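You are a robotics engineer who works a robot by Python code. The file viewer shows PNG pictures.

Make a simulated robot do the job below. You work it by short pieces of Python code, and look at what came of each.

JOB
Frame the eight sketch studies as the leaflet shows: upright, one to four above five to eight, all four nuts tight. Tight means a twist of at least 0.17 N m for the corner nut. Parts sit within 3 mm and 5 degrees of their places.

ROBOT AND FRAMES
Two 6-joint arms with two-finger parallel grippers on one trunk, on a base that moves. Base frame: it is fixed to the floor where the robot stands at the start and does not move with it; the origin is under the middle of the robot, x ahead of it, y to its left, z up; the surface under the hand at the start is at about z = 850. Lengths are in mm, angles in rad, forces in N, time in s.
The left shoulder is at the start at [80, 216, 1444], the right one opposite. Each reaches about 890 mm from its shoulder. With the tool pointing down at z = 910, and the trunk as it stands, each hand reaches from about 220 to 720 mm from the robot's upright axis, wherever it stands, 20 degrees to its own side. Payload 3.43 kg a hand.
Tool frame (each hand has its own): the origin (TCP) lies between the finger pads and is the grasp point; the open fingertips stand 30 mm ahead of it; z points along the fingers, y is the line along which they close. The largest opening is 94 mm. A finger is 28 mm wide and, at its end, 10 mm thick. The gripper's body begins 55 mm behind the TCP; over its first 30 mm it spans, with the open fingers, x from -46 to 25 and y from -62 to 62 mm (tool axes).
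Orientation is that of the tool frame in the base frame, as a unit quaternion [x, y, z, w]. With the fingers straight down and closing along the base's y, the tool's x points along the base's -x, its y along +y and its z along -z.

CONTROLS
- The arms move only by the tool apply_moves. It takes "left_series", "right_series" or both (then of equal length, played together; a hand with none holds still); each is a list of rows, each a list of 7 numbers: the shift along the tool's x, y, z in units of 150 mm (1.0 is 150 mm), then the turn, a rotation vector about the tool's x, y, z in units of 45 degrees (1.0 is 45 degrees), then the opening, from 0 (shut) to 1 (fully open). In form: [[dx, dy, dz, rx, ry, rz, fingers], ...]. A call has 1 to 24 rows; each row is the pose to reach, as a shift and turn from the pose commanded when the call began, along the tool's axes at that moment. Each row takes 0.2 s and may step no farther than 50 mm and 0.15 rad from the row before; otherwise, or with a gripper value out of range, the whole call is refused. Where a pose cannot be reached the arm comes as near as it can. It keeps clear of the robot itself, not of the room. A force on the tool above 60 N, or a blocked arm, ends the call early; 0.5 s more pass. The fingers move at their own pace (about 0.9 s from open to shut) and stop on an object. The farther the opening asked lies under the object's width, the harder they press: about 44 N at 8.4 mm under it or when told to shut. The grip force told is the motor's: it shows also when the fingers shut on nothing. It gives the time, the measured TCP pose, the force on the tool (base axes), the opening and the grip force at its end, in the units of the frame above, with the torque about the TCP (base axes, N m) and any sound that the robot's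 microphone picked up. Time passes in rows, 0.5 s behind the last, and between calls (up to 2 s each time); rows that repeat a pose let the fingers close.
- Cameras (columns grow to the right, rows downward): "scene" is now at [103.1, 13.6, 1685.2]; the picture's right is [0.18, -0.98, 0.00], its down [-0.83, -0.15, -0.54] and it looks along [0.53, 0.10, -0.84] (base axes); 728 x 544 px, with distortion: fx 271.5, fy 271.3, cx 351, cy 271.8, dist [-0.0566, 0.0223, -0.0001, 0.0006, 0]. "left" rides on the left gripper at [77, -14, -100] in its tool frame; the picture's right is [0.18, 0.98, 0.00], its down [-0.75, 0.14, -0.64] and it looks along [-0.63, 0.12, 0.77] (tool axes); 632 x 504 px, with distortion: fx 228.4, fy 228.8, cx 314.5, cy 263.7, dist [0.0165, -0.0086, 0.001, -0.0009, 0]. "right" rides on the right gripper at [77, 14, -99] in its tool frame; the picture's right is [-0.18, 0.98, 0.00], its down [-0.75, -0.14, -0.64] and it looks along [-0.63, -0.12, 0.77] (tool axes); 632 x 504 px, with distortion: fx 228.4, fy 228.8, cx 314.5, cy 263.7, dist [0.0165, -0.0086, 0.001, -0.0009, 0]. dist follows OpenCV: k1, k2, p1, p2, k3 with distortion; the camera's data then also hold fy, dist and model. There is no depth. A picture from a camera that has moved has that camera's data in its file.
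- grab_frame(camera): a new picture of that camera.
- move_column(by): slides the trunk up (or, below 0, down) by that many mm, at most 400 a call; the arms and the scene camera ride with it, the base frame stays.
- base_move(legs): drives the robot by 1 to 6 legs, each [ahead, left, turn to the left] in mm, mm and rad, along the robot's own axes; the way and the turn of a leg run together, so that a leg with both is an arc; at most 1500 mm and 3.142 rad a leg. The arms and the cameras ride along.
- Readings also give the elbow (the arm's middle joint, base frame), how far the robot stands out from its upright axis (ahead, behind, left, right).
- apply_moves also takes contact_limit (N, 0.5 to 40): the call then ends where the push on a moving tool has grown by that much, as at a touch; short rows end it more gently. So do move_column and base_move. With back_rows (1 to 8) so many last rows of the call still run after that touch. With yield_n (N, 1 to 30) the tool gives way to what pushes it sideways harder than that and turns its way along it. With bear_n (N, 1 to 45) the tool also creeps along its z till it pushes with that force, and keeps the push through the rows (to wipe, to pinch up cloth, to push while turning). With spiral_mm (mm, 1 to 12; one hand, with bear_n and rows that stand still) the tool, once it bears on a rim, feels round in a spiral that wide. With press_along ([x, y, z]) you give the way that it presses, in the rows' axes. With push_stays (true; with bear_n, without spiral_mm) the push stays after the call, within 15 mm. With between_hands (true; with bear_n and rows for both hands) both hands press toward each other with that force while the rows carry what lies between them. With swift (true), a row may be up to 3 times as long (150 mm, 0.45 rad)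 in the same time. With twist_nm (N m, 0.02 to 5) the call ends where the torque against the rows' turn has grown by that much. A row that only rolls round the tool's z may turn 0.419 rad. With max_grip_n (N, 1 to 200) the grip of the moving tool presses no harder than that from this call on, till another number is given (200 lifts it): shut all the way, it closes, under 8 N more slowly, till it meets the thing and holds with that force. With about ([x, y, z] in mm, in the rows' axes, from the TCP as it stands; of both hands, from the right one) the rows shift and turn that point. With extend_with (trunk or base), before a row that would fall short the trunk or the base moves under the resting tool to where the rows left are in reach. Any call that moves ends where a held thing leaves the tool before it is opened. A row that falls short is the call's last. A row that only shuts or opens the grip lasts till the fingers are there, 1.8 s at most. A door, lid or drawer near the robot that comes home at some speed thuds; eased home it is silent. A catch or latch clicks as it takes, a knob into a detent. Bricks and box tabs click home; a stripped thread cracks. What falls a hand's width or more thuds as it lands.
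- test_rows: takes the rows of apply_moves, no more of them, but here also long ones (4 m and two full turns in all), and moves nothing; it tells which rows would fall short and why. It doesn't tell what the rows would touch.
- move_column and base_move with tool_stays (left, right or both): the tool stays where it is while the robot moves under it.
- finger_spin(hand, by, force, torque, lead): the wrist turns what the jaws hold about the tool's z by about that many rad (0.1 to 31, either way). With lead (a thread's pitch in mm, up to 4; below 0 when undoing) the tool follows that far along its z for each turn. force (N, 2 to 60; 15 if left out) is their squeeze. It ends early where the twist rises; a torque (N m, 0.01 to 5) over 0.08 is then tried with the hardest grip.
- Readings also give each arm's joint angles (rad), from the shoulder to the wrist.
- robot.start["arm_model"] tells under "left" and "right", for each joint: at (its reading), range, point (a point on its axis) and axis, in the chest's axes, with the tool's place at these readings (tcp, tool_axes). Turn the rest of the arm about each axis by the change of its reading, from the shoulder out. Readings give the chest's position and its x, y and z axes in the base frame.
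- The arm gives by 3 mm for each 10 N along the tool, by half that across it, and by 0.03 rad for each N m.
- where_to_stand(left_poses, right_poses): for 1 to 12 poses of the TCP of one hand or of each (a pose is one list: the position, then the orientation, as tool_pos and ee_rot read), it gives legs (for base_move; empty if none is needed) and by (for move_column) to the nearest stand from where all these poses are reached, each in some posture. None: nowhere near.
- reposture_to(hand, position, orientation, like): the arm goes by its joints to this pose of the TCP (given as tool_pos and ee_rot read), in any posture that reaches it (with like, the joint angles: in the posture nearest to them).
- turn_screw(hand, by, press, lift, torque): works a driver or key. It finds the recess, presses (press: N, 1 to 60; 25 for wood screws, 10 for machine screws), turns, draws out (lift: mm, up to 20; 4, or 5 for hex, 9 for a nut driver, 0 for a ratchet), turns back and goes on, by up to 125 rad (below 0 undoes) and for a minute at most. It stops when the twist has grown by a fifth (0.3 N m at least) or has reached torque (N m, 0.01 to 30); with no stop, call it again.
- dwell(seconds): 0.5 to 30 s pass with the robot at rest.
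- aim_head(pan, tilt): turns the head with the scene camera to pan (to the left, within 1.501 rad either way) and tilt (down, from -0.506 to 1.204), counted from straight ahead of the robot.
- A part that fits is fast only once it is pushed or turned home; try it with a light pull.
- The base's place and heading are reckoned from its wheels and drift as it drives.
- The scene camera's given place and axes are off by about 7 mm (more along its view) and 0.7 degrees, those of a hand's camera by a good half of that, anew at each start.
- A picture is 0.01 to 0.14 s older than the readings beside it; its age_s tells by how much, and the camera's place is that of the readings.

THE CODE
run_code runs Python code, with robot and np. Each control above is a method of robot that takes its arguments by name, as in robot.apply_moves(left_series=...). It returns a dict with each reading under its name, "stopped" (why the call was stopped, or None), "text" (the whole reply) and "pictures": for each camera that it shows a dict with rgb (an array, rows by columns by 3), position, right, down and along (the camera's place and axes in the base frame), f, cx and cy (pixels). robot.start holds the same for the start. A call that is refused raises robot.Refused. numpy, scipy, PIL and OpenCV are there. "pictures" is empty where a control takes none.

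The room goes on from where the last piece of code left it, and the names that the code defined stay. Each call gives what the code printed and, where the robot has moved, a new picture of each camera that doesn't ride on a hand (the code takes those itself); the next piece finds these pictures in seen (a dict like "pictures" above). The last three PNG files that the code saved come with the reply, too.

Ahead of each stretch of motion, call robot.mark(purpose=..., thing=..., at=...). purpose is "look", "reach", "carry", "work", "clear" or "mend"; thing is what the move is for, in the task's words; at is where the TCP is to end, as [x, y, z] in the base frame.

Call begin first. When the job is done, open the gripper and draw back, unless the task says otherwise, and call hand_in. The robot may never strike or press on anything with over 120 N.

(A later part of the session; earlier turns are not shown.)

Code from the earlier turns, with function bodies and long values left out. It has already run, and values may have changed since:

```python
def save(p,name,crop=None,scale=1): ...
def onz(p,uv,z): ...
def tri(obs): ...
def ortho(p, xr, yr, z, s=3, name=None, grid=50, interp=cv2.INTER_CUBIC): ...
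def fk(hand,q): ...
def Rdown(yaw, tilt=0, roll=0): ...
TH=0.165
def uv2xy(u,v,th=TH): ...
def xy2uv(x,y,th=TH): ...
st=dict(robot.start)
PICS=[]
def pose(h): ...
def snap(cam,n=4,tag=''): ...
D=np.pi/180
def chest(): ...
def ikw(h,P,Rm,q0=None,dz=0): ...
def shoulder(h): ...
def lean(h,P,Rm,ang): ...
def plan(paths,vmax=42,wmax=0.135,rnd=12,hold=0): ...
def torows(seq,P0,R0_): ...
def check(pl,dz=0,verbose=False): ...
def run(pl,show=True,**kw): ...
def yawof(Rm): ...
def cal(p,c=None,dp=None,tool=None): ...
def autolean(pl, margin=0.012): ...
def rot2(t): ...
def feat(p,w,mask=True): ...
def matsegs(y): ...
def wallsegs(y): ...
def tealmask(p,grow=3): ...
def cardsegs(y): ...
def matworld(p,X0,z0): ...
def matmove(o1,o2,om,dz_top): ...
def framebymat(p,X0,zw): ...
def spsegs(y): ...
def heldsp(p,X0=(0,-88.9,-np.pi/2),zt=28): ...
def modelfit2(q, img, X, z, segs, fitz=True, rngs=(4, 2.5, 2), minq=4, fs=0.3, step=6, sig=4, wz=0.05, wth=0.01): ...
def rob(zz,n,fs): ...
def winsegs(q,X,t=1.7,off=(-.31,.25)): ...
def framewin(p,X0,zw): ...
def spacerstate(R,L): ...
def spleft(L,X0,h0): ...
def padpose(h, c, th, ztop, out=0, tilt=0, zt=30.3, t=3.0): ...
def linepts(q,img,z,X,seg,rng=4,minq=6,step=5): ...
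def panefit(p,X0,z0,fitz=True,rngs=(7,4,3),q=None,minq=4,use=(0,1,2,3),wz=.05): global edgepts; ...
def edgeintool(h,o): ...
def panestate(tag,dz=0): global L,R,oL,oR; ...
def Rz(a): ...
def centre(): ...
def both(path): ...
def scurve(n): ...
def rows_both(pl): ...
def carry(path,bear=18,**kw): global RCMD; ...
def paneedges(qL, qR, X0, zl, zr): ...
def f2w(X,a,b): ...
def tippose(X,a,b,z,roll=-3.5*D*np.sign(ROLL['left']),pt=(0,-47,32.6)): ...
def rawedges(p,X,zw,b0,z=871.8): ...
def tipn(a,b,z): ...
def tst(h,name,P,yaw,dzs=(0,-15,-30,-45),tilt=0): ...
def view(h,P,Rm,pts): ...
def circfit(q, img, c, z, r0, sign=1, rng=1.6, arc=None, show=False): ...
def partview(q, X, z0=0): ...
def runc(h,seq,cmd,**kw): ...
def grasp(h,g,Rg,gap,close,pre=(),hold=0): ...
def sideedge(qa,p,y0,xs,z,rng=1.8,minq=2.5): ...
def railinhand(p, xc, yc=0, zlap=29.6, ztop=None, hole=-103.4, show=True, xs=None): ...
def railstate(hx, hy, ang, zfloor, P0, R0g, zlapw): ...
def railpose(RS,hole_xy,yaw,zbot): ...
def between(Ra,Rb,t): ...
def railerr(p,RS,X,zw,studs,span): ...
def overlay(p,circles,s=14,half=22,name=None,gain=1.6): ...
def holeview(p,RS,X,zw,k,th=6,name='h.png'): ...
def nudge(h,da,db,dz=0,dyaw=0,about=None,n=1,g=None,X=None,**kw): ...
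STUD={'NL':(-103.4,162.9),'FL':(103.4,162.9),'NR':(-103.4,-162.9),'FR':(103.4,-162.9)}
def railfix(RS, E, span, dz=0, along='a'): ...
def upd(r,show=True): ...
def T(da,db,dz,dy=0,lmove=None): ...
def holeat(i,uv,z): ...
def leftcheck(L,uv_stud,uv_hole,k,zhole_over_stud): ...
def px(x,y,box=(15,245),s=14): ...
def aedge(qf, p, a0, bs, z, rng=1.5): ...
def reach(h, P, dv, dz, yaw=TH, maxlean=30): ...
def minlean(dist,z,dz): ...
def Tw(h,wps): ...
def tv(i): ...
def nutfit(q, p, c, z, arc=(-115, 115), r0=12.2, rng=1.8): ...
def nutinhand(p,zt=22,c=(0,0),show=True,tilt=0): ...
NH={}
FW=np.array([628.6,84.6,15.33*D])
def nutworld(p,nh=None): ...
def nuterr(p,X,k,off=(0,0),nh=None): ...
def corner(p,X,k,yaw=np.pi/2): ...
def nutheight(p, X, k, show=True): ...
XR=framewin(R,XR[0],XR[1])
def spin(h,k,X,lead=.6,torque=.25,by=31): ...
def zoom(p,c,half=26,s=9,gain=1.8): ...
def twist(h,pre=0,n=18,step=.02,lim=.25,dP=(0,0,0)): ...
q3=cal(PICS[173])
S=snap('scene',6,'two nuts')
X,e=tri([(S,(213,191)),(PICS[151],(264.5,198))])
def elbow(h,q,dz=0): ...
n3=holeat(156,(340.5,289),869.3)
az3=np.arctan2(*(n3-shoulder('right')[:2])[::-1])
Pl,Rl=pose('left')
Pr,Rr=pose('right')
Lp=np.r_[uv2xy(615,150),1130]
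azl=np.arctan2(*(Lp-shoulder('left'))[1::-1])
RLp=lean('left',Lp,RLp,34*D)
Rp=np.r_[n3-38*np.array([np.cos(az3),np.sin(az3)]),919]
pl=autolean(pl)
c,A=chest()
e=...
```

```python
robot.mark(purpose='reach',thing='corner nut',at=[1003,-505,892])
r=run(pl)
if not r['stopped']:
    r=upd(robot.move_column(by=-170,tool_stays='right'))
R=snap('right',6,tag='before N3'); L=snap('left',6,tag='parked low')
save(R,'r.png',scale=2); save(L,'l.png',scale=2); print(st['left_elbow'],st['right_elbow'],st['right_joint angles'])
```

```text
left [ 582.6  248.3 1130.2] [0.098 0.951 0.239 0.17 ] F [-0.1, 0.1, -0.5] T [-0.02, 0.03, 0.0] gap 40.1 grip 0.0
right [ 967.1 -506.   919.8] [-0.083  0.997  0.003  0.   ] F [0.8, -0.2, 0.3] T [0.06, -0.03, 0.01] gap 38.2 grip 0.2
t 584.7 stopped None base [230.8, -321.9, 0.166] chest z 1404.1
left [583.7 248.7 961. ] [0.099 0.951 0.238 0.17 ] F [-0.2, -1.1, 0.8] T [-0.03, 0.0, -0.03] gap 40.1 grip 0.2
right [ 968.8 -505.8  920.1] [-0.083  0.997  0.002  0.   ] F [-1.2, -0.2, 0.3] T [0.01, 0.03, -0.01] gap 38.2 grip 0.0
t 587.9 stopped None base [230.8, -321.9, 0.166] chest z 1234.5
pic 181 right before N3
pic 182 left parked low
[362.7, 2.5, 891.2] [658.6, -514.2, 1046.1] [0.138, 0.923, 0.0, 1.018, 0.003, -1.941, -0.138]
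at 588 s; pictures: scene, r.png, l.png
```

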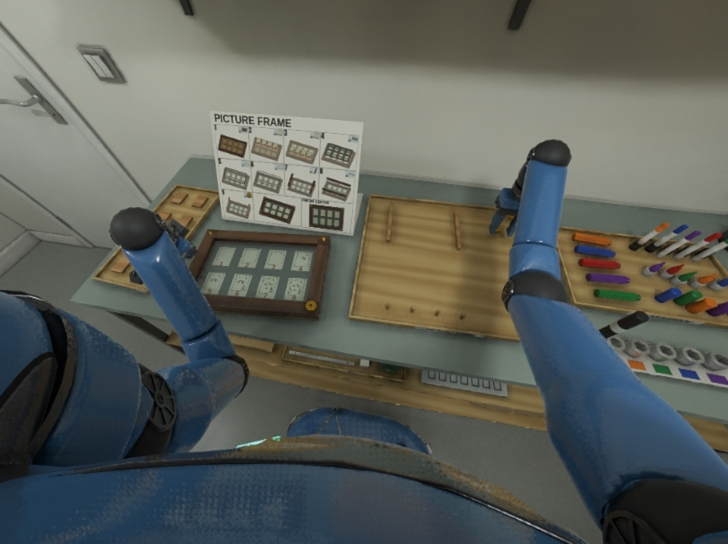

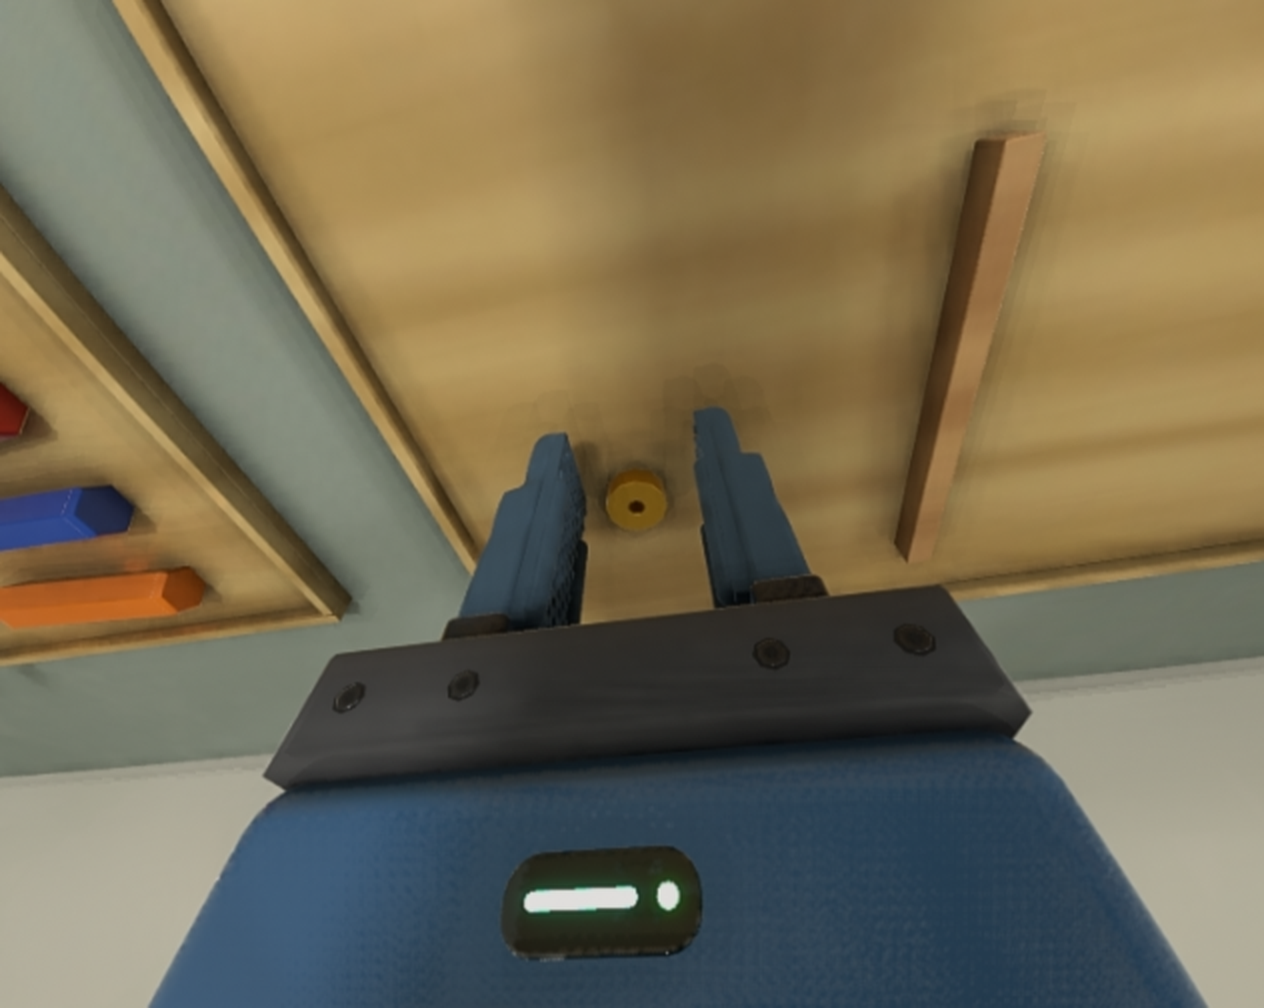

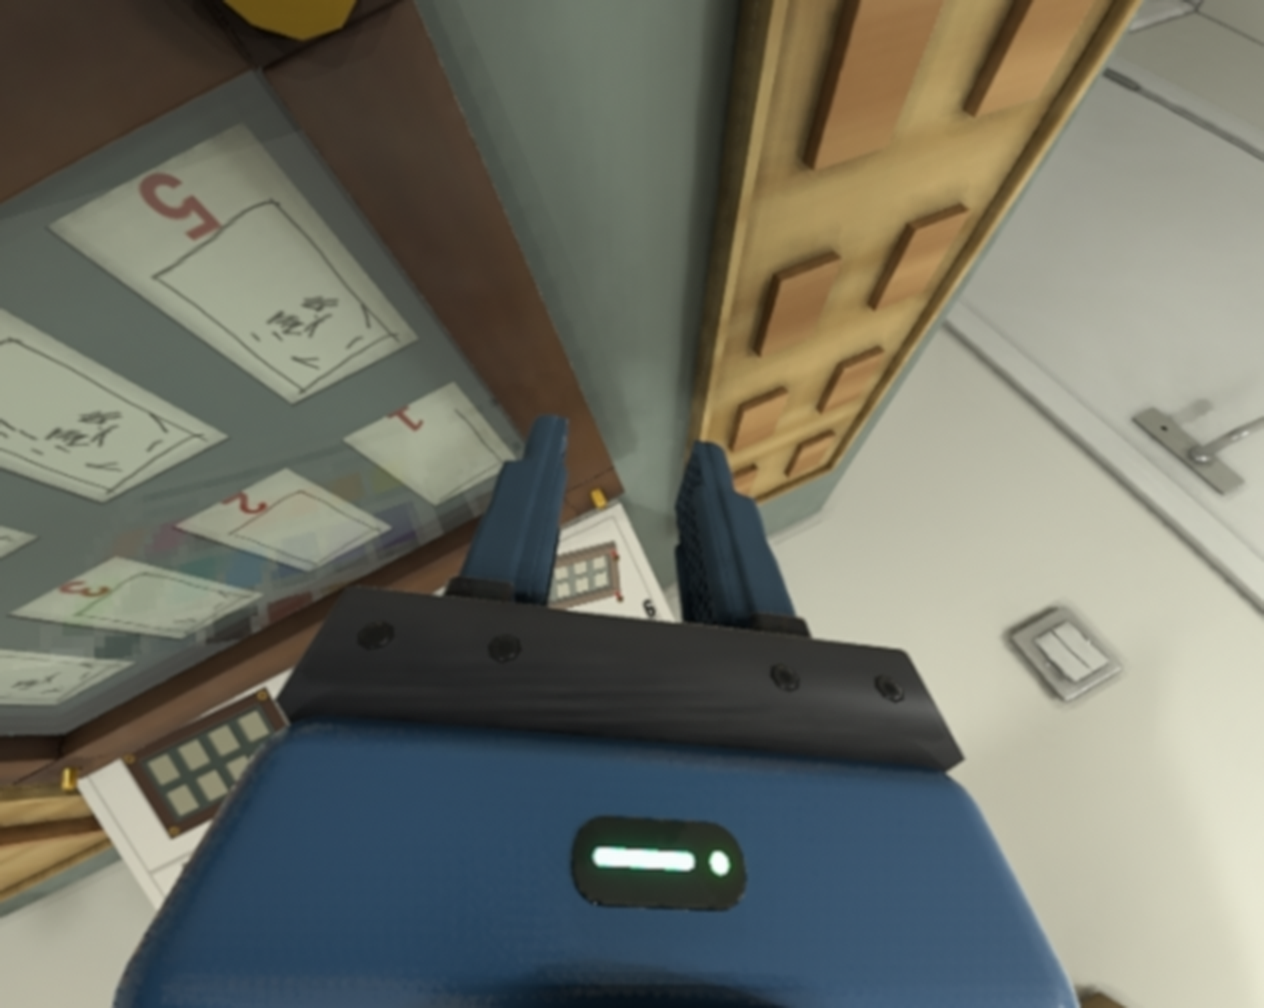

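```python
q=cal(R); c0=onz(q,(318.5,253),869.3)[0,:2]; v,e=nutfit(q,R,c0,869.3,arc=(-100,100)); h,e2=circfit(q,feat(R,(.5,.3,.2),mask=False),v[:2],869.3,3.1,sign=0,rng=.9)
print(v[:3].round(2),round(v[3]/D,1),e,h.round(2))
yw=v[3]+30*D*round((TH-v[3])/(30*D)); print('yaw',yw/D)
g=np.r_[h[:2],891.5]; Rg=Rdown(yw); P,Rm=pose('right')
robot.mark(purpose='reach',thing='corner nut',at=g.round().tolist())
r=run({'right':[(P+(g-P)*[.55,.55,.25],between(Rm,Rg,.6),38),(P+(g-P)*[.92,.92,.65],Rg,38),(g,Rg,38)]})
R=snap('right',6,tag='at N3'); zt=pose('right')[0][2]-869.3; h,qt=nutinhand(R,zt); print(zt,nutfit(qt,R,h[:2],-zt,arc=(-100,100))); save(R,'r.png',scale=2)
```

```text
[1003.58 -505.7    12.15] -13.8 0.14233969717890815 [1003.92 -505.59    3.16]
yaw 16.170700640421543
left [583.4 248.6 960.6] [0.099 0.951 0.238 0.17 ] F [-0.1, 0.6, -0.3] T [0.01, 0.05, 0.01] gap 40.1 grip 0.1
right [1004.9 -505.   891.4] [-0.141  0.99  -0.002 -0.003] F [0.2, -1.1, 0.3] T [-0.02, 0.02, 0.01] gap 38.2 grip 0.1
t 589.0 stopped None base [230.8, -321.9, 0.166] chest z 1234.5
pic 183 right at N3
right nut hole in hand [-0.79  0.65  3.19] 0.04
22.100000000000023 (array([-0.95466894,  0.80978129, 12.14182731,  0.01540627]), 0.0693208352554322)
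at 589 s; pictures: scene, r.png
```

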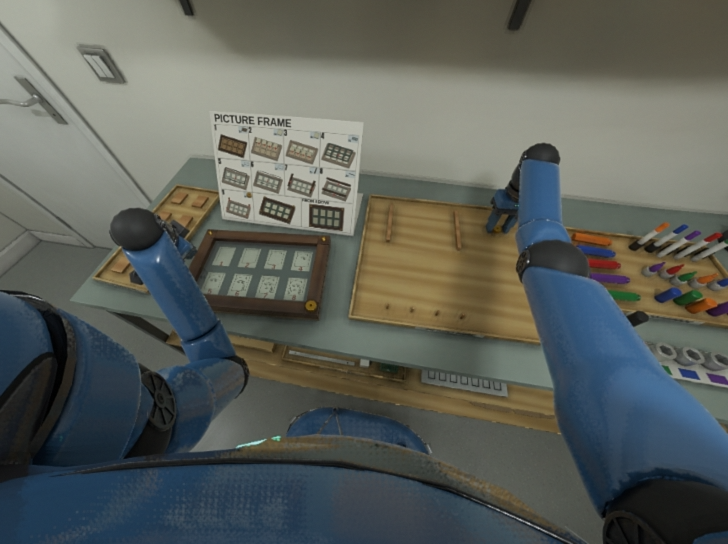

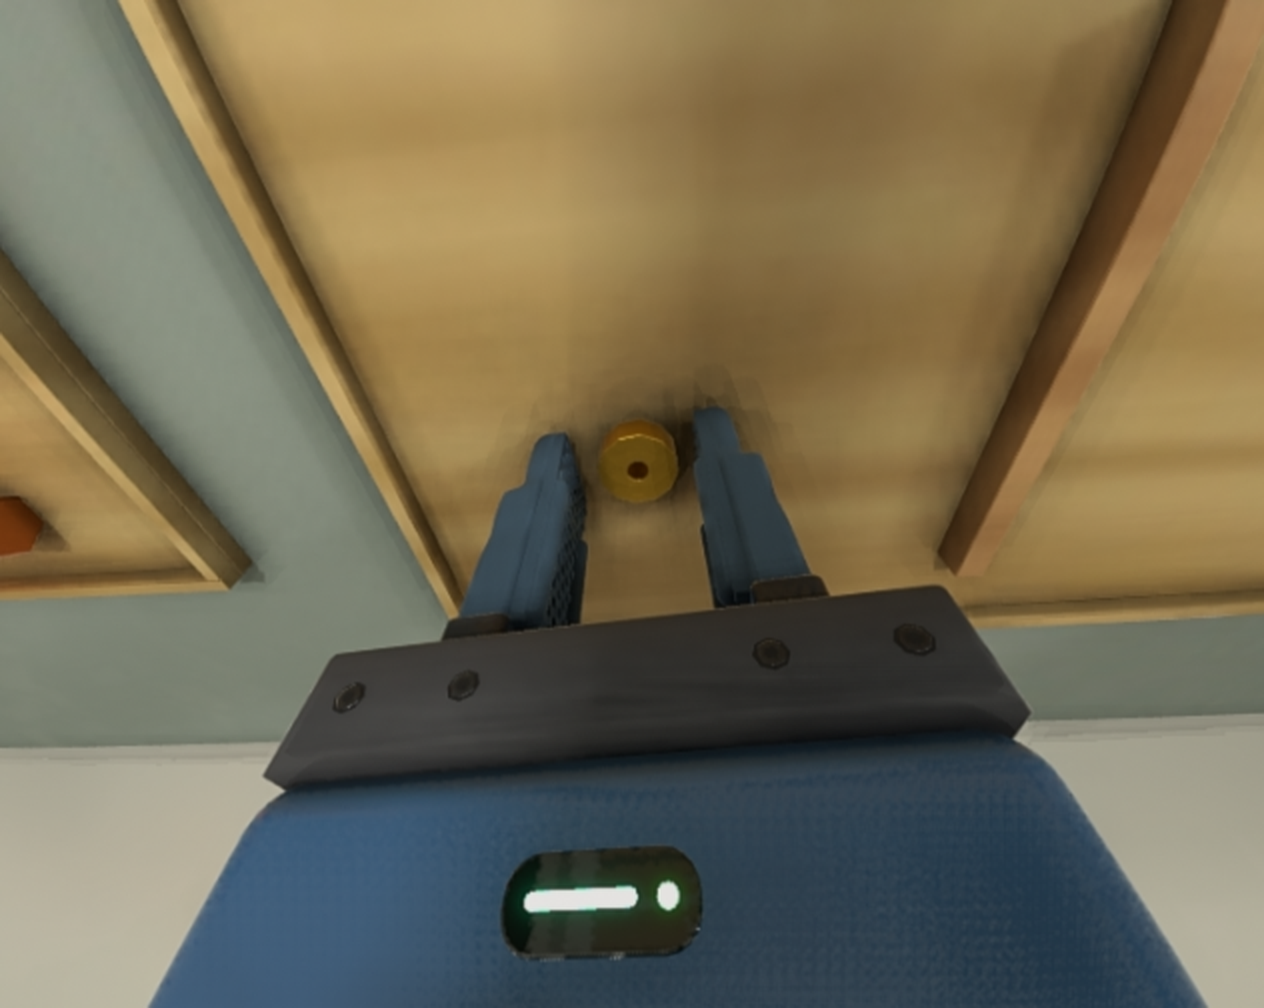

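```python
print(pose('right'))
print(NH)
p=snap('right',3,'n3')
```

```text
(array([1004.9, -505. ,  891.4]), array([[-0.96021976, -0.27919368, -0.00537603],
       [-0.27916968,  0.96022976, -0.00480603],
       [ 0.00650404, -0.00311402, -0.999974  ]]))
{'left': array([  1.09292057,   0.24548844, -23.1       ]), 'right': array([  0.6,  -0.2, -22. ])}
pic 184 right n3
at 589 s; pictures: none, as the robot has not moved
```

```python
p=PICS[184]
h,q=nutinhand(p,22.1)
from PIL import Image
Image.fromarray(np.clip(p['rgb'],0,255).astype(np.uint8)).resize((1264,1008),Image.LANCZOS).save('a.png')
print(f2w(XR if len(XR)==3 else XR[0],*STUD['FR']) if 'XR' in globals() else None, XR)
print(st['right_joint angles'])
```

```text
right nut hole in hand [-0.79  0.64  3.19] 0.04
[772.12192402 -47.78440836] (array([629.35648623,  82.00773229,   0.26738418]), np.float64(874.6087578037677))
[0.136, 1.089, 0.0, 0.588, -0.003, -1.681, -0.257]
at 589 s; pictures: a.png
```

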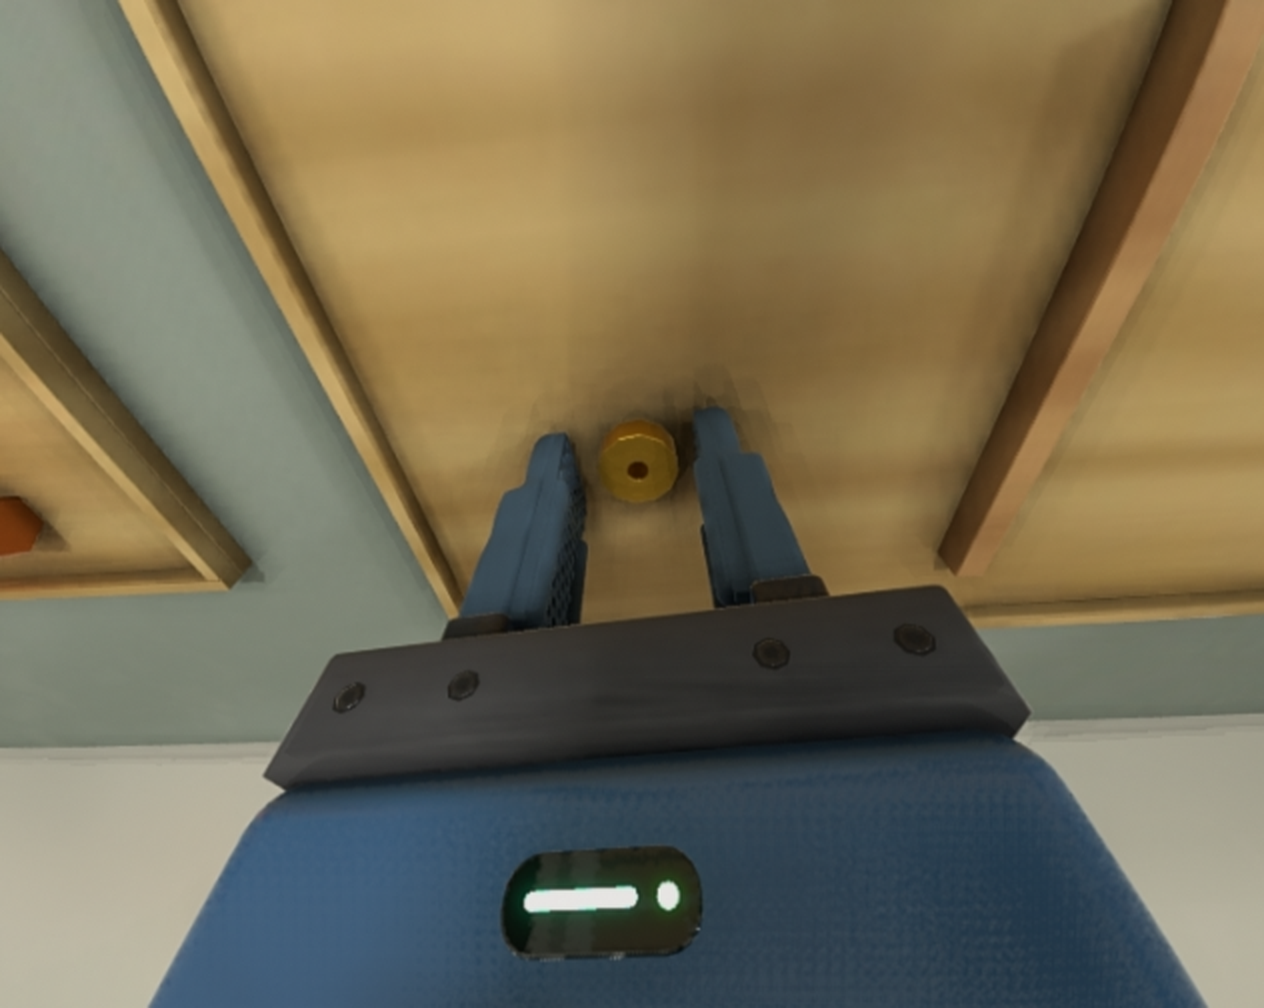

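```python
P,Rm=pose('right'); yw=yawof(Rm); g=P+np.r_[rot2(yw)@[-.8,.6],0]
robot.mark(purpose='reach',thing='third corner nut',at=g.tolist())
R3=Rdown(yw)
r=run({'right':[(g,R3,17.5),(g,R3,17.5)]})
p=snap('right',5,'n3 held'); h,q=nutinhand(p,22.1); save(p,'a.png',(220,150,420,330),5)
S=f2w(XR[0],*STUD['FR']); print(S,xy2uv(*S) if xy2uv.__code__.co_argcount==2 else xy2uv(S))
print(shoulder('right'))
for yw2 in (10,20,35,50,65):
    Rr=Rdown(yw2*D); hov=np.r_[S+rot2(yw2*D)@[13,0],938.5]
    pl=plan({'right':[(pose('right')[0]+[0,0,45],R3,17.5),(hov+[10,-40,6],Rr,17.5),(hov,Rr,17.5)]},rnd=25)
    print(yw2); check(pl)
```

```text
left [583.3 248.6 960.6] [0.099 0.951 0.238 0.17 ] F [1.1, 0.2, -0.5] T [0.0, 0.03, 0.0] gap 40.1 grip 0.0
right [1004.4 -504.7  890.5] [-0.141  0.99  -0.001  0.003] F [-0.2, -0.2, 0.2] T [0.04, 0.02, -0.02] gap 23.7 grip 27.8
t 589.5 stopped None base [230.8, -321.9, 0.166] chest z 1234.5
pic 185 right n3 held
right nut hole in hand [ 0.16 -0.23  3.16] 0.04
Traceback (most recent call last):
  File "code178", line 6, in <module>
    S=f2w(XR[0],*STUD['FR']); print(S,xy2uv(*S) if xy2uv.__code__.co_argcount==2 else xy2uv(S))
                                                                                      ~~~~~^^^
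TypeError: xy2uv() missing 1 required positional argument: 'y'
at 590 s; pictures: scene, a.png
```

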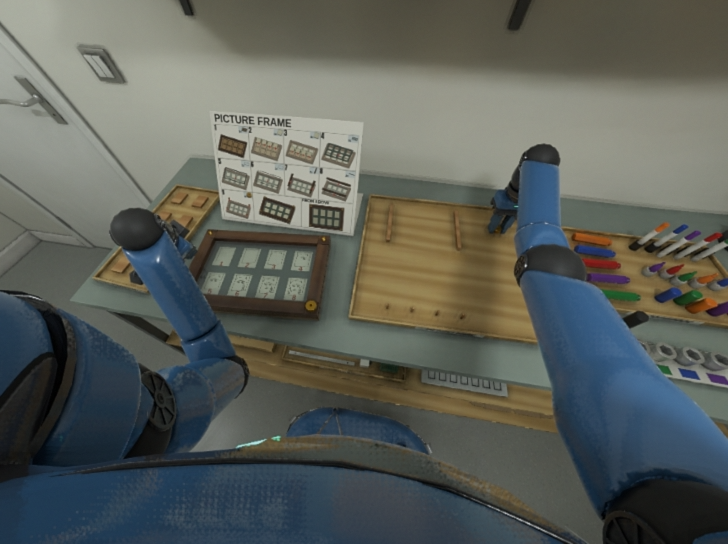

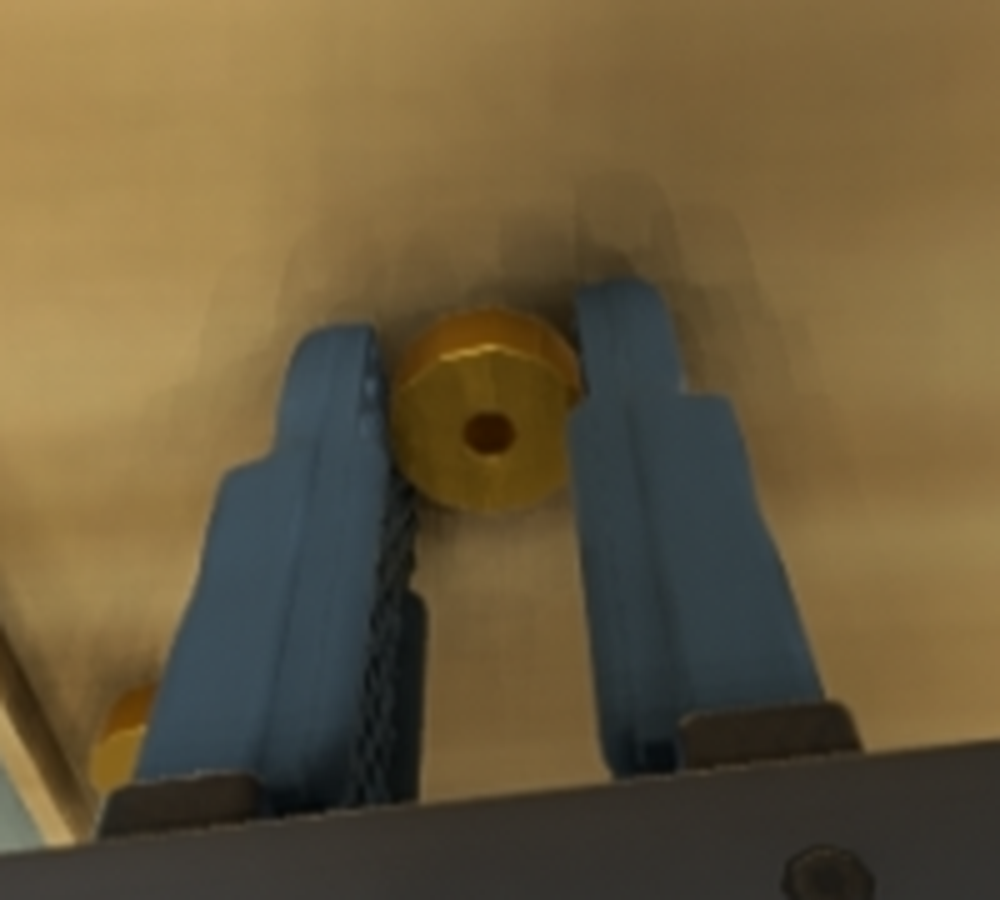

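```python
p=PICS[185]; h,q=nutinhand(p,21.4); NH['right']=np.r_[h[:2],-21.4]
S=f2w(XR[0],*STUD['FR']); print(S)
print(shoulder('right'))
PL={}
for yw2 in (10,20,35,50,65):
    Rr=Rdown(yw2*D); hov=np.r_[S+rot2(yw2*D)@[13,0],938.5]
    pl=plan({'right':[(pose('right')[0]+[-15,5,45],R3,17.5),(hov+[10,-40,6],Rr,17.5),(hov,Rr,17.5)]},rnd=25)
    print(yw2); check(pl); PL[yw2]=pl
    t=robot.test_rows(right_series=torows(pl['right'],*pose('right'))); print(t['text'][:400])
```

```text
right nut hole in hand [-0.3  -0.15  3.14] 0.04
[772.12192402 -47.78440836]
[ 347.65583 -521.69461 1234.48406]
10
right 14 rows; max ik err 18.4 at 7 qmin [-0.66  0.85  0.    0.75 -0.   -2.01 -0.25] qmax [ 0.13  1.05  0.    1.2   0.   -1.78  0.65] maxstep 0.18
right hand would fall short: row 4, 5, 6, 7, 8, 9, 10, 11, 12, 13, 14 (row 4: joint 5 at its end (1 is at the shoulder); short by 15.0 mm and 0.0 rad; another posture of the arm reaches the last pose; with extend_with the robot looks for a place from which the rows are in reach)
20
right 14 rows; max ik err 18.2 at 7 qmin [-0.67  0.85  0.    0.75 -0.   -2.01 -0.25] qmax [ 0.13  1.05  0.    1.2   0.   -1.78  0.48] maxstep 0.18
right hand would fall short: row 4, 5, 6, 7, 8, 9, 10, 11, 12, 13, 14 (row 4: joint 5 at its end (1 is at the shoulder); short by 15.0 mm and 0.0 rad; another posture of the arm reaches the last pose; with extend_with the robot looks for a place from which the rows are in reach)
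35
right 15 rows; max ik err 18.3 at 7 qmin [-0.67  0.85  0.    0.74 -0.   -2.01 -0.25] qmax [ 0.13  1.06  0.    1.2   0.   -1.77  0.22] maxstep 0.18
right hand would fall short: row 5, 6, 7, 8, 9, 10, 11, 12, 13, 14, 15 (row 5: joint 5 at its end (1 is at the shoulder); short by 38.0 mm and 0.035 rad; another posture of the arm reaches the last pose; with extend_with the robot looks for a place from which the rows are in reach)
50
right 15 rows; max ik err 18.7 at 7 qmin [-0.68  0.84  0.    0.74 -0.   -2.01 -0.25] qmax [ 0.13  1.06  0.    1.21  0.   -1.78 -0.03] maxstep 0.18
right hand would fall short: row 4, 5, 6, 7, 8, 9, 10, 11, 12, 13, 14, 15 (row 4: joint 5 at its end (1 is at the shoulder); short by 8.0 mm and 0.017 rad; another posture of the arm reaches the last pose; with extend_with the robot looks for a place from which the rows are in reach)
65
right 15 rows; max ik err 19.4 at 7 qmin [-0.68  0.84  0.    0.74 -0.   -2.01 -0.33] qmax [ 0.13  1.06  0.    1.21  0.   -1.78 -0.25] maxstep 0.18
right hand would fall short: row 4, 5, 6, 7, 8, 9, 10, 11, 12, 13, 14, 15 (row 4: joint 5 at its end (1 is at the shoulder); short by 9.0 mm and 0.017 rad; another posture of the arm reaches the last pose; with extend_with the robot looks for a place from which the rows are in reach)
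at 590 s; pictures: scene
```

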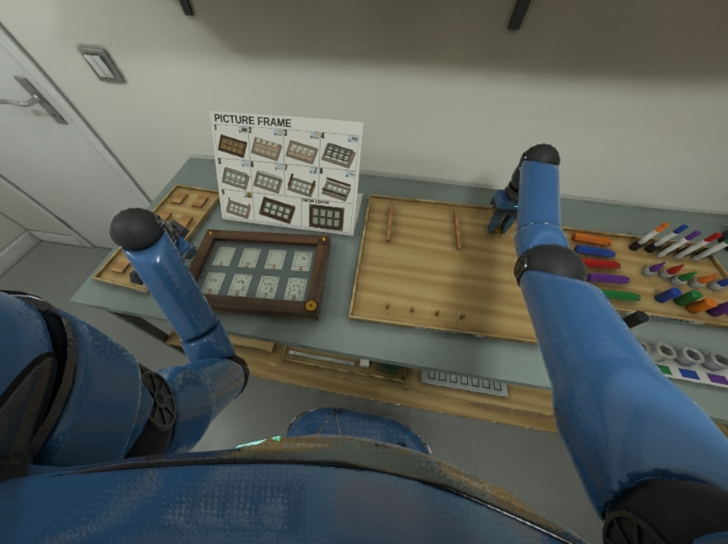

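```python
check(PL[20],verbose=True)
Rr=Rdown(20*D)
for dz in (0,30,60,100,170):
    for z in (925,938):
        q,e=ikw('right',np.r_[S+[12,4],z],Rr,[-.66,.85,0,.75,0,-1.9,.4],dz); print(dz,z,np.round(q,2),round(e,1))
for z in (915,925,930,935,940):
    seq=[(pose('right')[0]+[0,0,10],R3,17.5),(np.r_[S+[100,-100],905],Rr,17.5),(np.r_[S+[12,4],z],Rr,17.5)]
    print(z,robot.test_rows(right_series=torows(seq,*pose('right')))['text'][:300])
```

```text
right 14 rows; max ik err 18.2 at 7 qmin [-0.67  0.85  0.    0.75 -0.   -2.01 -0.25] qmax [ 0.13  1.05  0.    1.2   0.   -1.78  0.48] maxstep 0.18
    [ 997. -501.  909.] [ 0.13  1.04  0.    0.75 -0.   -1.78 -0.25] 0.0
    [ 980. -478.  933.] [ 0.09  0.99  0.    0.93 -0.   -1.92 -0.22] 0.0
    [ 962. -441.  937.] [ 0.03  0.93  0.    1.05 -0.   -1.98 -0.16] 0.0
    [ 944. -403.  938.] [-0.03  0.9   0.    1.11 -0.   -2.01 -0.1 ] 3.6
    [ 926. -365.  938.] [-0.1   0.87  0.    1.15 -0.   -2.01 -0.04] 10.6
    [ 909. -327.  939.] [-0.17  0.86  0.    1.18  0.   -2.01  0.02] 15.3
    [ 891. -289.  940.] [-0.24  0.85  0.    1.2   0.   -2.01  0.09] 17.9
    [ 873. -251.  941.] [-0.31  0.85  0.    1.2   0.   -2.01  0.15] 18.2
    [ 855. -214.  942.] [-0.38  0.86  0.    1.18  0.   -2.01  0.22] 16.5
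    [ 838. -176.  943.] [-0.45  0.88  0.    1.15 -0.   -2.01  0.28] 12.4
    [ 820. -138.  943.] [-0.52  0.91  0.    1.11 -0.   -2.01  0.34] 6.1
    [ 803. -100.  944.] [-0.58  0.95  0.    1.05 -0.   -1.99  0.4 ] 0.0
    [790. -63. 941.] [-0.64  1.01  0.    0.91 -0.   -1.92  0.45] 0.0
    [784. -43. 939.] [-0.67  1.05  0.    0.81 -0.   -1.86  0.48] 0.0
0 925 [-0.67  1.04  0.    0.8  -0.   -1.84  0.48] 0.0
0 938 [-0.67  1.05  0.    0.82 -0.   -1.87  0.48] 0.0
30 925 [-0.67  1.02  0.    0.74 -0.   -1.76  0.48] 0.0
30 938 [-0.67  1.03  0.    0.77 -0.   -1.79  0.48] 0.0
60 925 [-0.67  1.02  0.    0.65 -0.   -1.67  0.48] 0.0
60 938 [-0.67  1.02  0.    0.69 -0.   -1.71  0.48] 0.0
100 925 [-0.67  1.05  0.    0.47 -0.   -1.51  0.48] 0.0
100 938 [-0.67  1.03  0.    0.54 -0.   -1.57  0.48] 0.0
170 925 [-0.67  1.06  0.    0.22 -0.   -1.23  0.48] 13.9
170 938 [-0.67  1.08  0.    0.22 -0.   -1.26  0.48] 10.2
915 every row is in reach
925 every row is in reach
930 every row is in reach
935 every row is in reach
940 every row is in reach
at 590 s; pictures: scene
```

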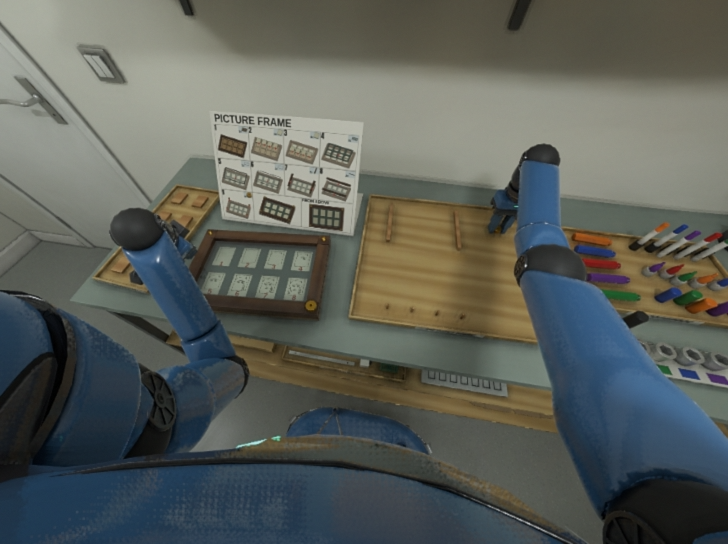

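```python
yw2=25*D; Rr=Rdown(yw2); hov=np.r_[S+rot2(yw2)@[13,0],938.5]
P0,_=pose('right'); a=P0+[-12,6,38]; m1=np.array([935,-385,934.]); m2=np.array([838,-185,942.])
pl=plan({'right':[(a,R3,17.5),(m1,lean('right',m1,Rdown(19*D),7*D),17.5),(m2,lean('right',m2,Rdown(23*D),7*D),17.5),(hov+[6,-22,4],Rr,17.5),(hov,Rr,17.5,.5)]},rnd=25)
ok=check(pl); t=robot.test_rows(right_series=torows(pl['right'],*pose('right')))['text']; print(t[:300])
if ok and 'every row' in t:
    robot.mark(purpose='carry',thing='third corner nut',at=np.r_[S,927].tolist())
    r=run(pl)
    p=snap('right',6,'FR hover'); save(p,'a.png',None,2)
    h,q=nutinhand(p,21.4)
    XR2=framewin(p,XR[0],XR[1]); nuterr(p,XR2,'FR')
    ortho(corner(p,XR2,'FR'),(-25,25),(-25,25),0,s=16,name='b.png',grid=5)
```

```text
right 15 rows; max ik err 5.7 at 7 qmin [-0.67  0.76  0.    0.75 -0.01 -2.01 -0.25] qmax [ 0.13  1.05  0.    1.38  0.01 -1.78  0.4 ] maxstep 0.21
right hand would fall short: row 7, 8, 9, 10, 11, 12 (row 7: joint 5 at its end (1 is at the shoulder); short by 42.0 mm and 0.017 rad; another posture of the arm reaches the last pose; with extend_with the robot looks for a place from which the rows are in reach)
at 590 s; pictures: scene
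```

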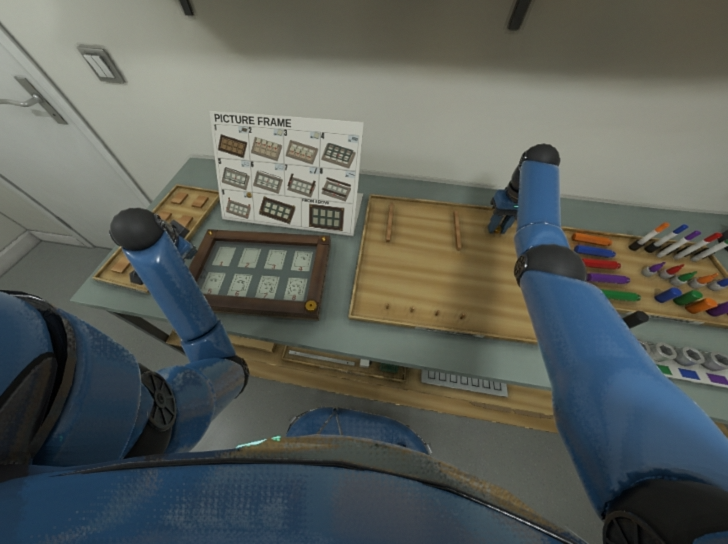

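```python
for ln in (11,14,17,20):
    m1=np.array([938,-385,932.]); m2=np.array([845,-190,938.])
    pl=plan({'right':[(a,lean('right',a,R3,2*D),17.5),(m1,lean('right',m1,Rdown(19*D),ln*D),17.5),(m2,lean('right',m2,Rdown(23*D),ln*D),17.5),(hov+[8,-24,4],lean('right',hov,Rr,2*D),17.5),(hov,Rr,17.5,.5)]},rnd=25)
    ok=check(pl); t=robot.test_rows(right_series=torows(pl['right'],*pose('right')))['text']; print(ln,t[:300])
    if ok and 'every row' in t: break
if ok and 'every row' in t:
    robot.mark(purpose='carry',thing='third corner nut',at=np.r_[S,927].tolist())
    r=run(pl)
    p=snap('right',6,'FR hover'); save(p,'a.png',None,2)
    h,q=nutinhand(p,21.4)
    XR2=framewin(p,XR[0],XR[1]); nuterr(p,XR2,'FR')
    ortho(corner(p,XR2,'FR'),(-25,25),(-25,25),0,s=16,name='b.png',grid=5)
```

```text
right 15 rows; max ik err 0.0 at 11 qmin [-0.67  0.73  0.    0.78 -0.01 -1.98 -0.25] qmax [ 0.13  1.05  0.    1.44  0.01 -1.78  0.4 ] maxstep 0.24
11 every row is in reach
left [582.7 247.9 960. ] [0.099 0.951 0.238 0.17 ] F [-0.5, -0.5, -0.5] T [-0.03, -0.04, -0.03] gap 40.1 grip 0.1
right [781.7 -42.5 938. ] [-0.216  0.976  0.002 -0.001] F [-0.1, 0.3, -0.6] T [0.01, -0.01, 0.01] gap 23.4 grip 26.7
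t 593.0 stopped None base [230.8, -321.9, 0.166] chest z 1234.5
pic 186 right FR hover
right nut hole in hand [-0.09 -0.16  3.19] 0.01
frame by windows [631.04  83.44] 15.23 874.0 10 0.17
right nut bottom - stud tip (a,b,z) [8.56 1.75 7.4 ]
at 593 s; pictures: scene, a.png, b.png
```

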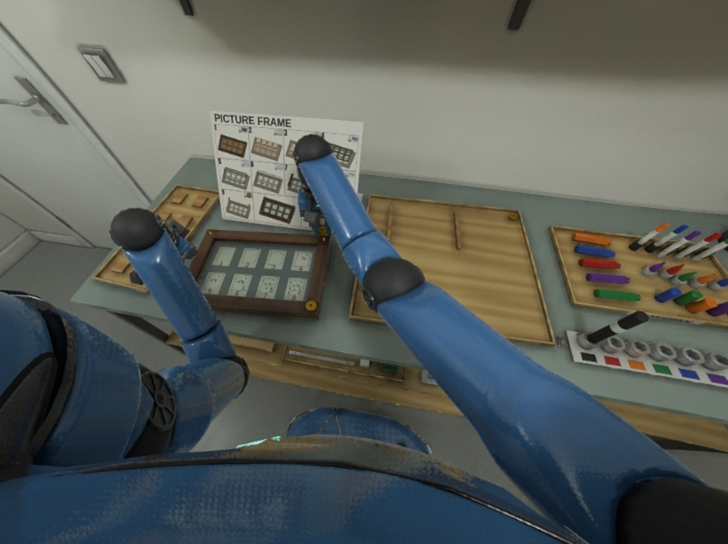

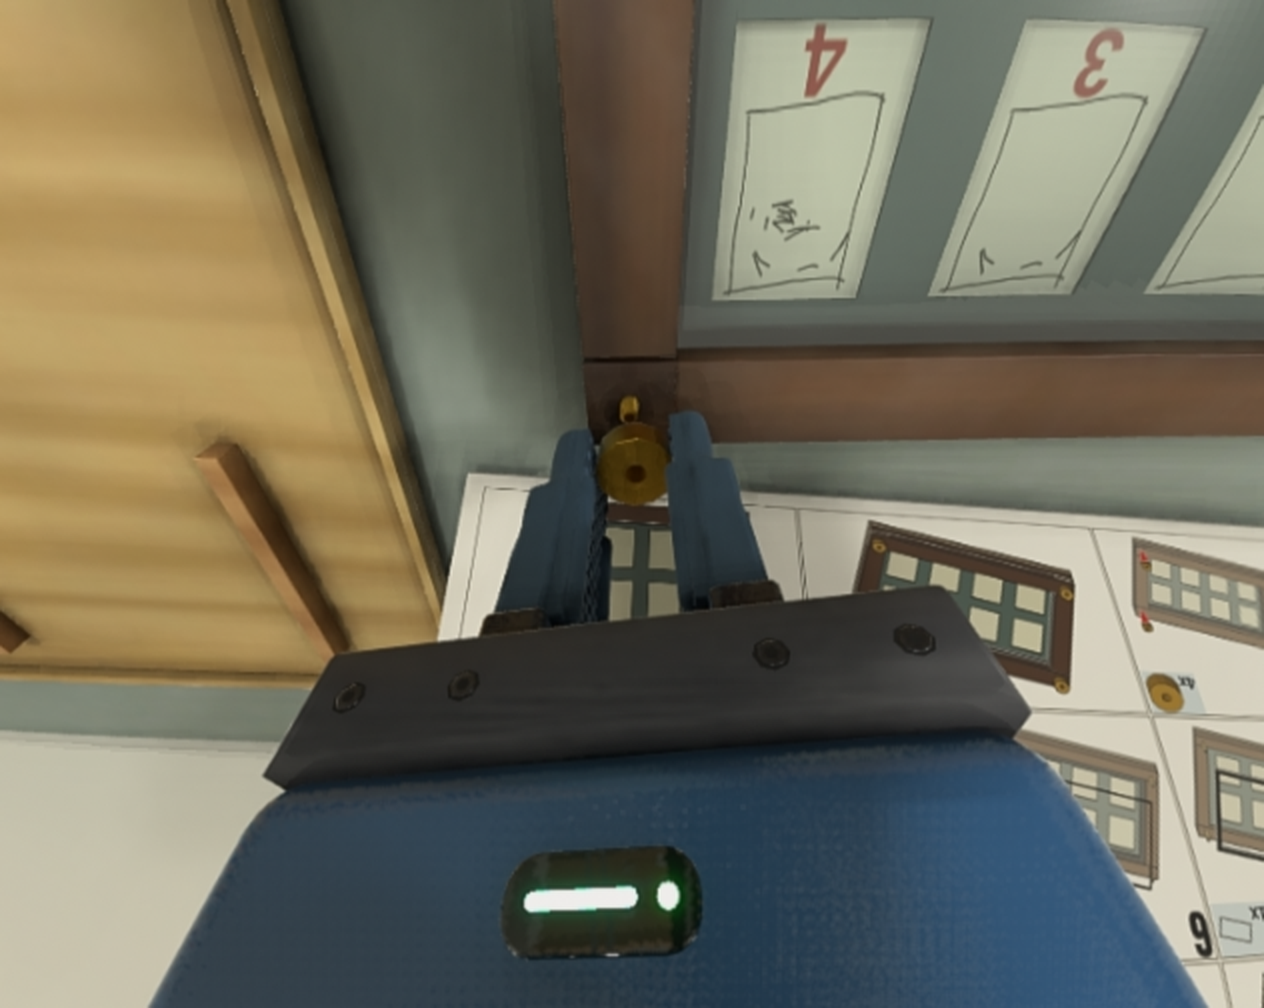

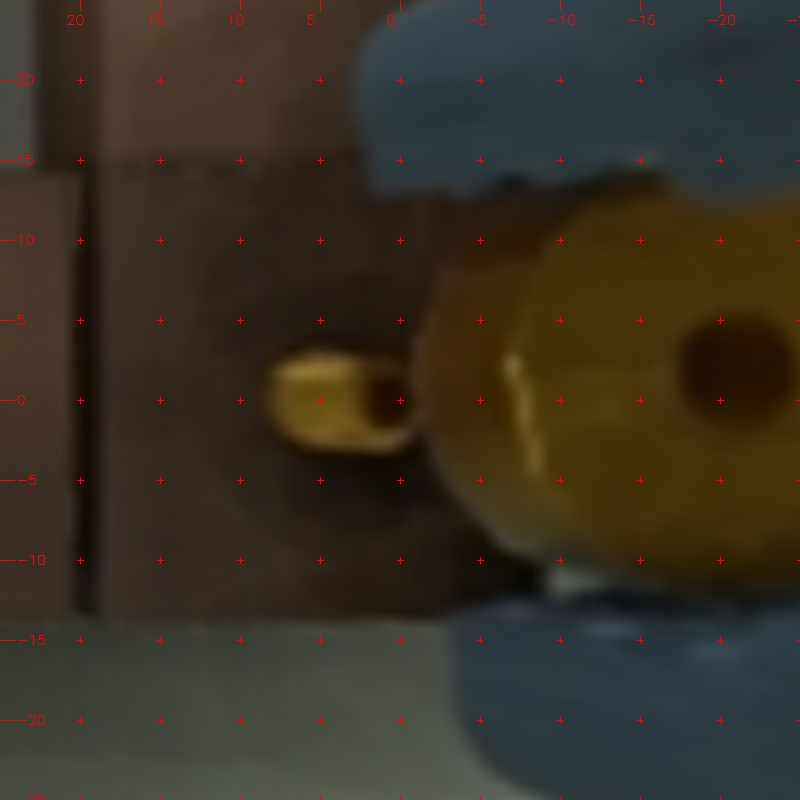

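```python
NH['right']=np.r_[h[:2],-21.4]; XR=XR2
e=nuterr(p,XR,'FR'); ab=rot2(-XR[0][2])@e[:2]
r=nudge('right',-ab[0]-.25,-ab[1],-4.2,n=2,X=XR[0])
p=snap('right',6,'FR over'); h,q=nutinhand(p,21.4)
XR2=framewin(p,XR[0],XR[1]); nuterr(p,XR2,'FR'); nuterr(p,XR,'FR')
ortho(corner(p,XR2,'FR'),(-25,25),(-25,25),0,s=16,name='b.png',grid=5)
```

```text
right nut bottom - stud tip (a,b,z) [8.76 1.77 7.4 ]
left [582.7 247.9 960.1] [0.099 0.951 0.238 0.17 ] F [-0.5, -0.3, 0.0] T [0.0, -0.02, -0.03] gap 40.1 grip 0.1
right [775.3 -45.9 935.7] [-0.216  0.976  0.002 -0.001] F [-0.9, 0.0, -0.8] T [-0.01, 0.01, -0.02] gap 23.4 grip 26.4
t 593.7 stopped None base [230.8, -321.9, 0.166] chest z 1234.5
pic 187 right FR over
right nut hole in hand [-0.11 -0.14  3.21] 0.03
frame by windows [631.52  83.64] 15.23 875.13 10 0.14
right nut bottom - stud tip (a,b,z) [1.18 0.11 3.97]
right nut bottom - stud tip (a,b,z) [1.69 0.17 5.1 ]
at 594 s; pictures: scene, b.png
```

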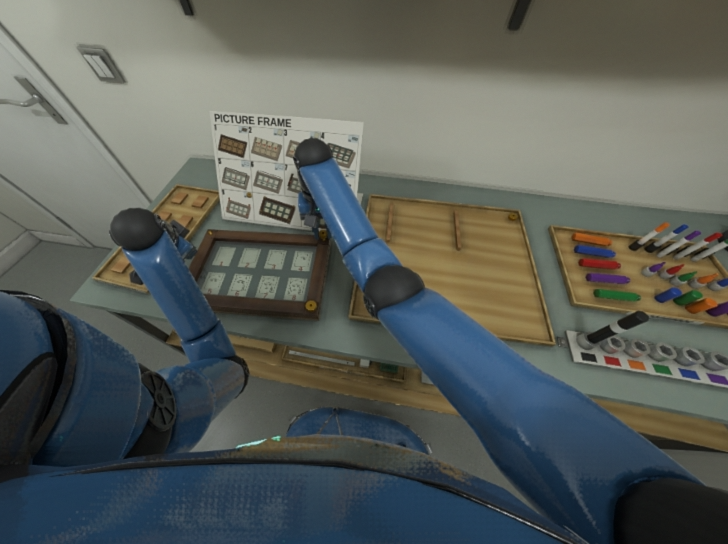

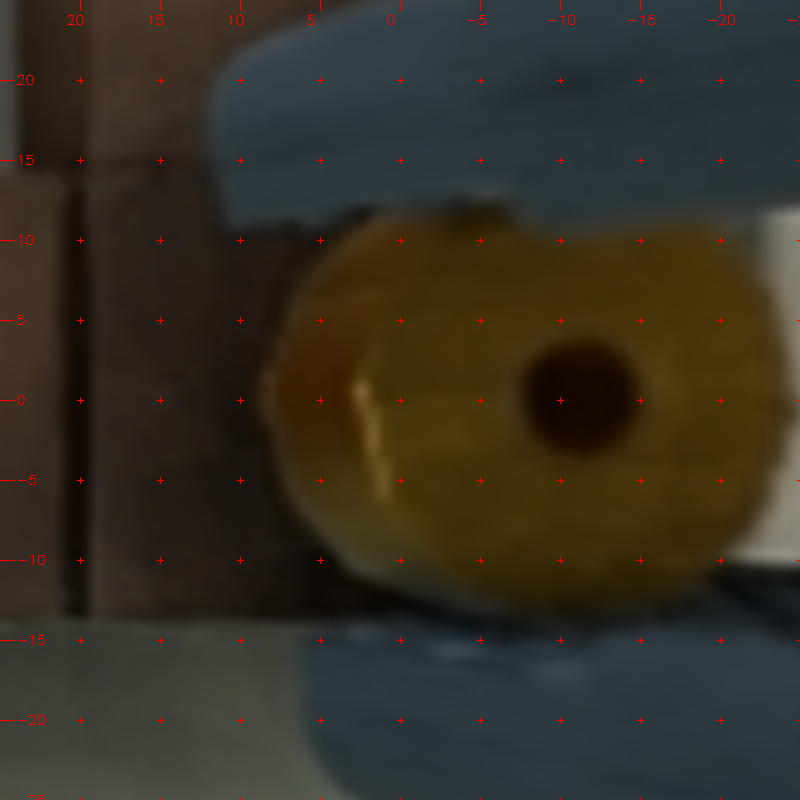

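```python
P,Rm=pose('right'); d=np.r_[rot2(XR[0][2])@[-1.6,-.12],0]
seq=[(P+d+[0,0,-1.0],Rm,17.5)]+[(P+d+[0,0,-1.0-1.3*k],Rm,17.5) for k in range(1,9)]
r=run({'right':seq},contact_limit=3)
print(r['text'][-600:])
p=snap('right',6,'FR on'); h,q=nutinhand(p,21.4)
XR2=framewin(p,XR[0],XR[1]); nuterr(p,XR2,'FR'); nuterr(p,XR,'FR')
ortho(corner(p,XR2,'FR'),(-25,25),(-25,25),0,s=16,name='b.png',grid=5)
```

```text
left [582.8 247.9 959.9] [0.099 0.951 0.238 0.17 ] F [0.0, 0.1, -0.3] T [-0.01, 0.01, -0.01] gap 40.1 grip 0.0
right [773.7 -45.5 931.8] [-0.216  0.976  0.002  0.   ] F [1.2, 1.4, -0.2] T [0.03, -0.03, 0.01] gap 23.4 grip 26.4
t 595.6 stopped stopped in row 7 (right hand): the force on the tool changed by as much as was asked; the commanded pose now lies on the row's line, as far along as the tool got base [230.9, -321.9, 0.166] chest z 1234.4
.897, 0.003, -1.895, 0.405]
right_elbow: [561.2, -281.2, 1072.0]
right joints allow a turn about the tool's z of: [2.443, -3.316]
trunk travel left (down, up): [-566.0, 274.0]
robot x, y, heading: [230.9, -321.9, 0.166]
stands out: [631.0, 335.0, 548.0, 333.0]
chest position: [234.0, -321.6, 1234.4]
chest axes: [[0.9866, 0.1633, -0.0004], [-0.1633, 0.9866, -0.0002], [0.0004, 0.0002, 1.0]]
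head pan, tilt: [0.185, 1.002]
stops so far: 1
stopped in row 7 (right hand): the force on the tool changed by as much as was asked; the commanded pose now lies on the row's line, as far along as the tool got
pic 188 right FR on
right nut hole in hand [-0.1  -0.15  3.21] 0.04
frame by windows [631.89  84.29] 15.23 875.67 10 0.12
right nut bottom - stud tip (a,b,z) [-0.71  0.38 -0.47]
right nut bottom - stud tip (a,b,z) [0.32 0.97 1.2 ]
at 596 s; pictures: scene, b.png
```

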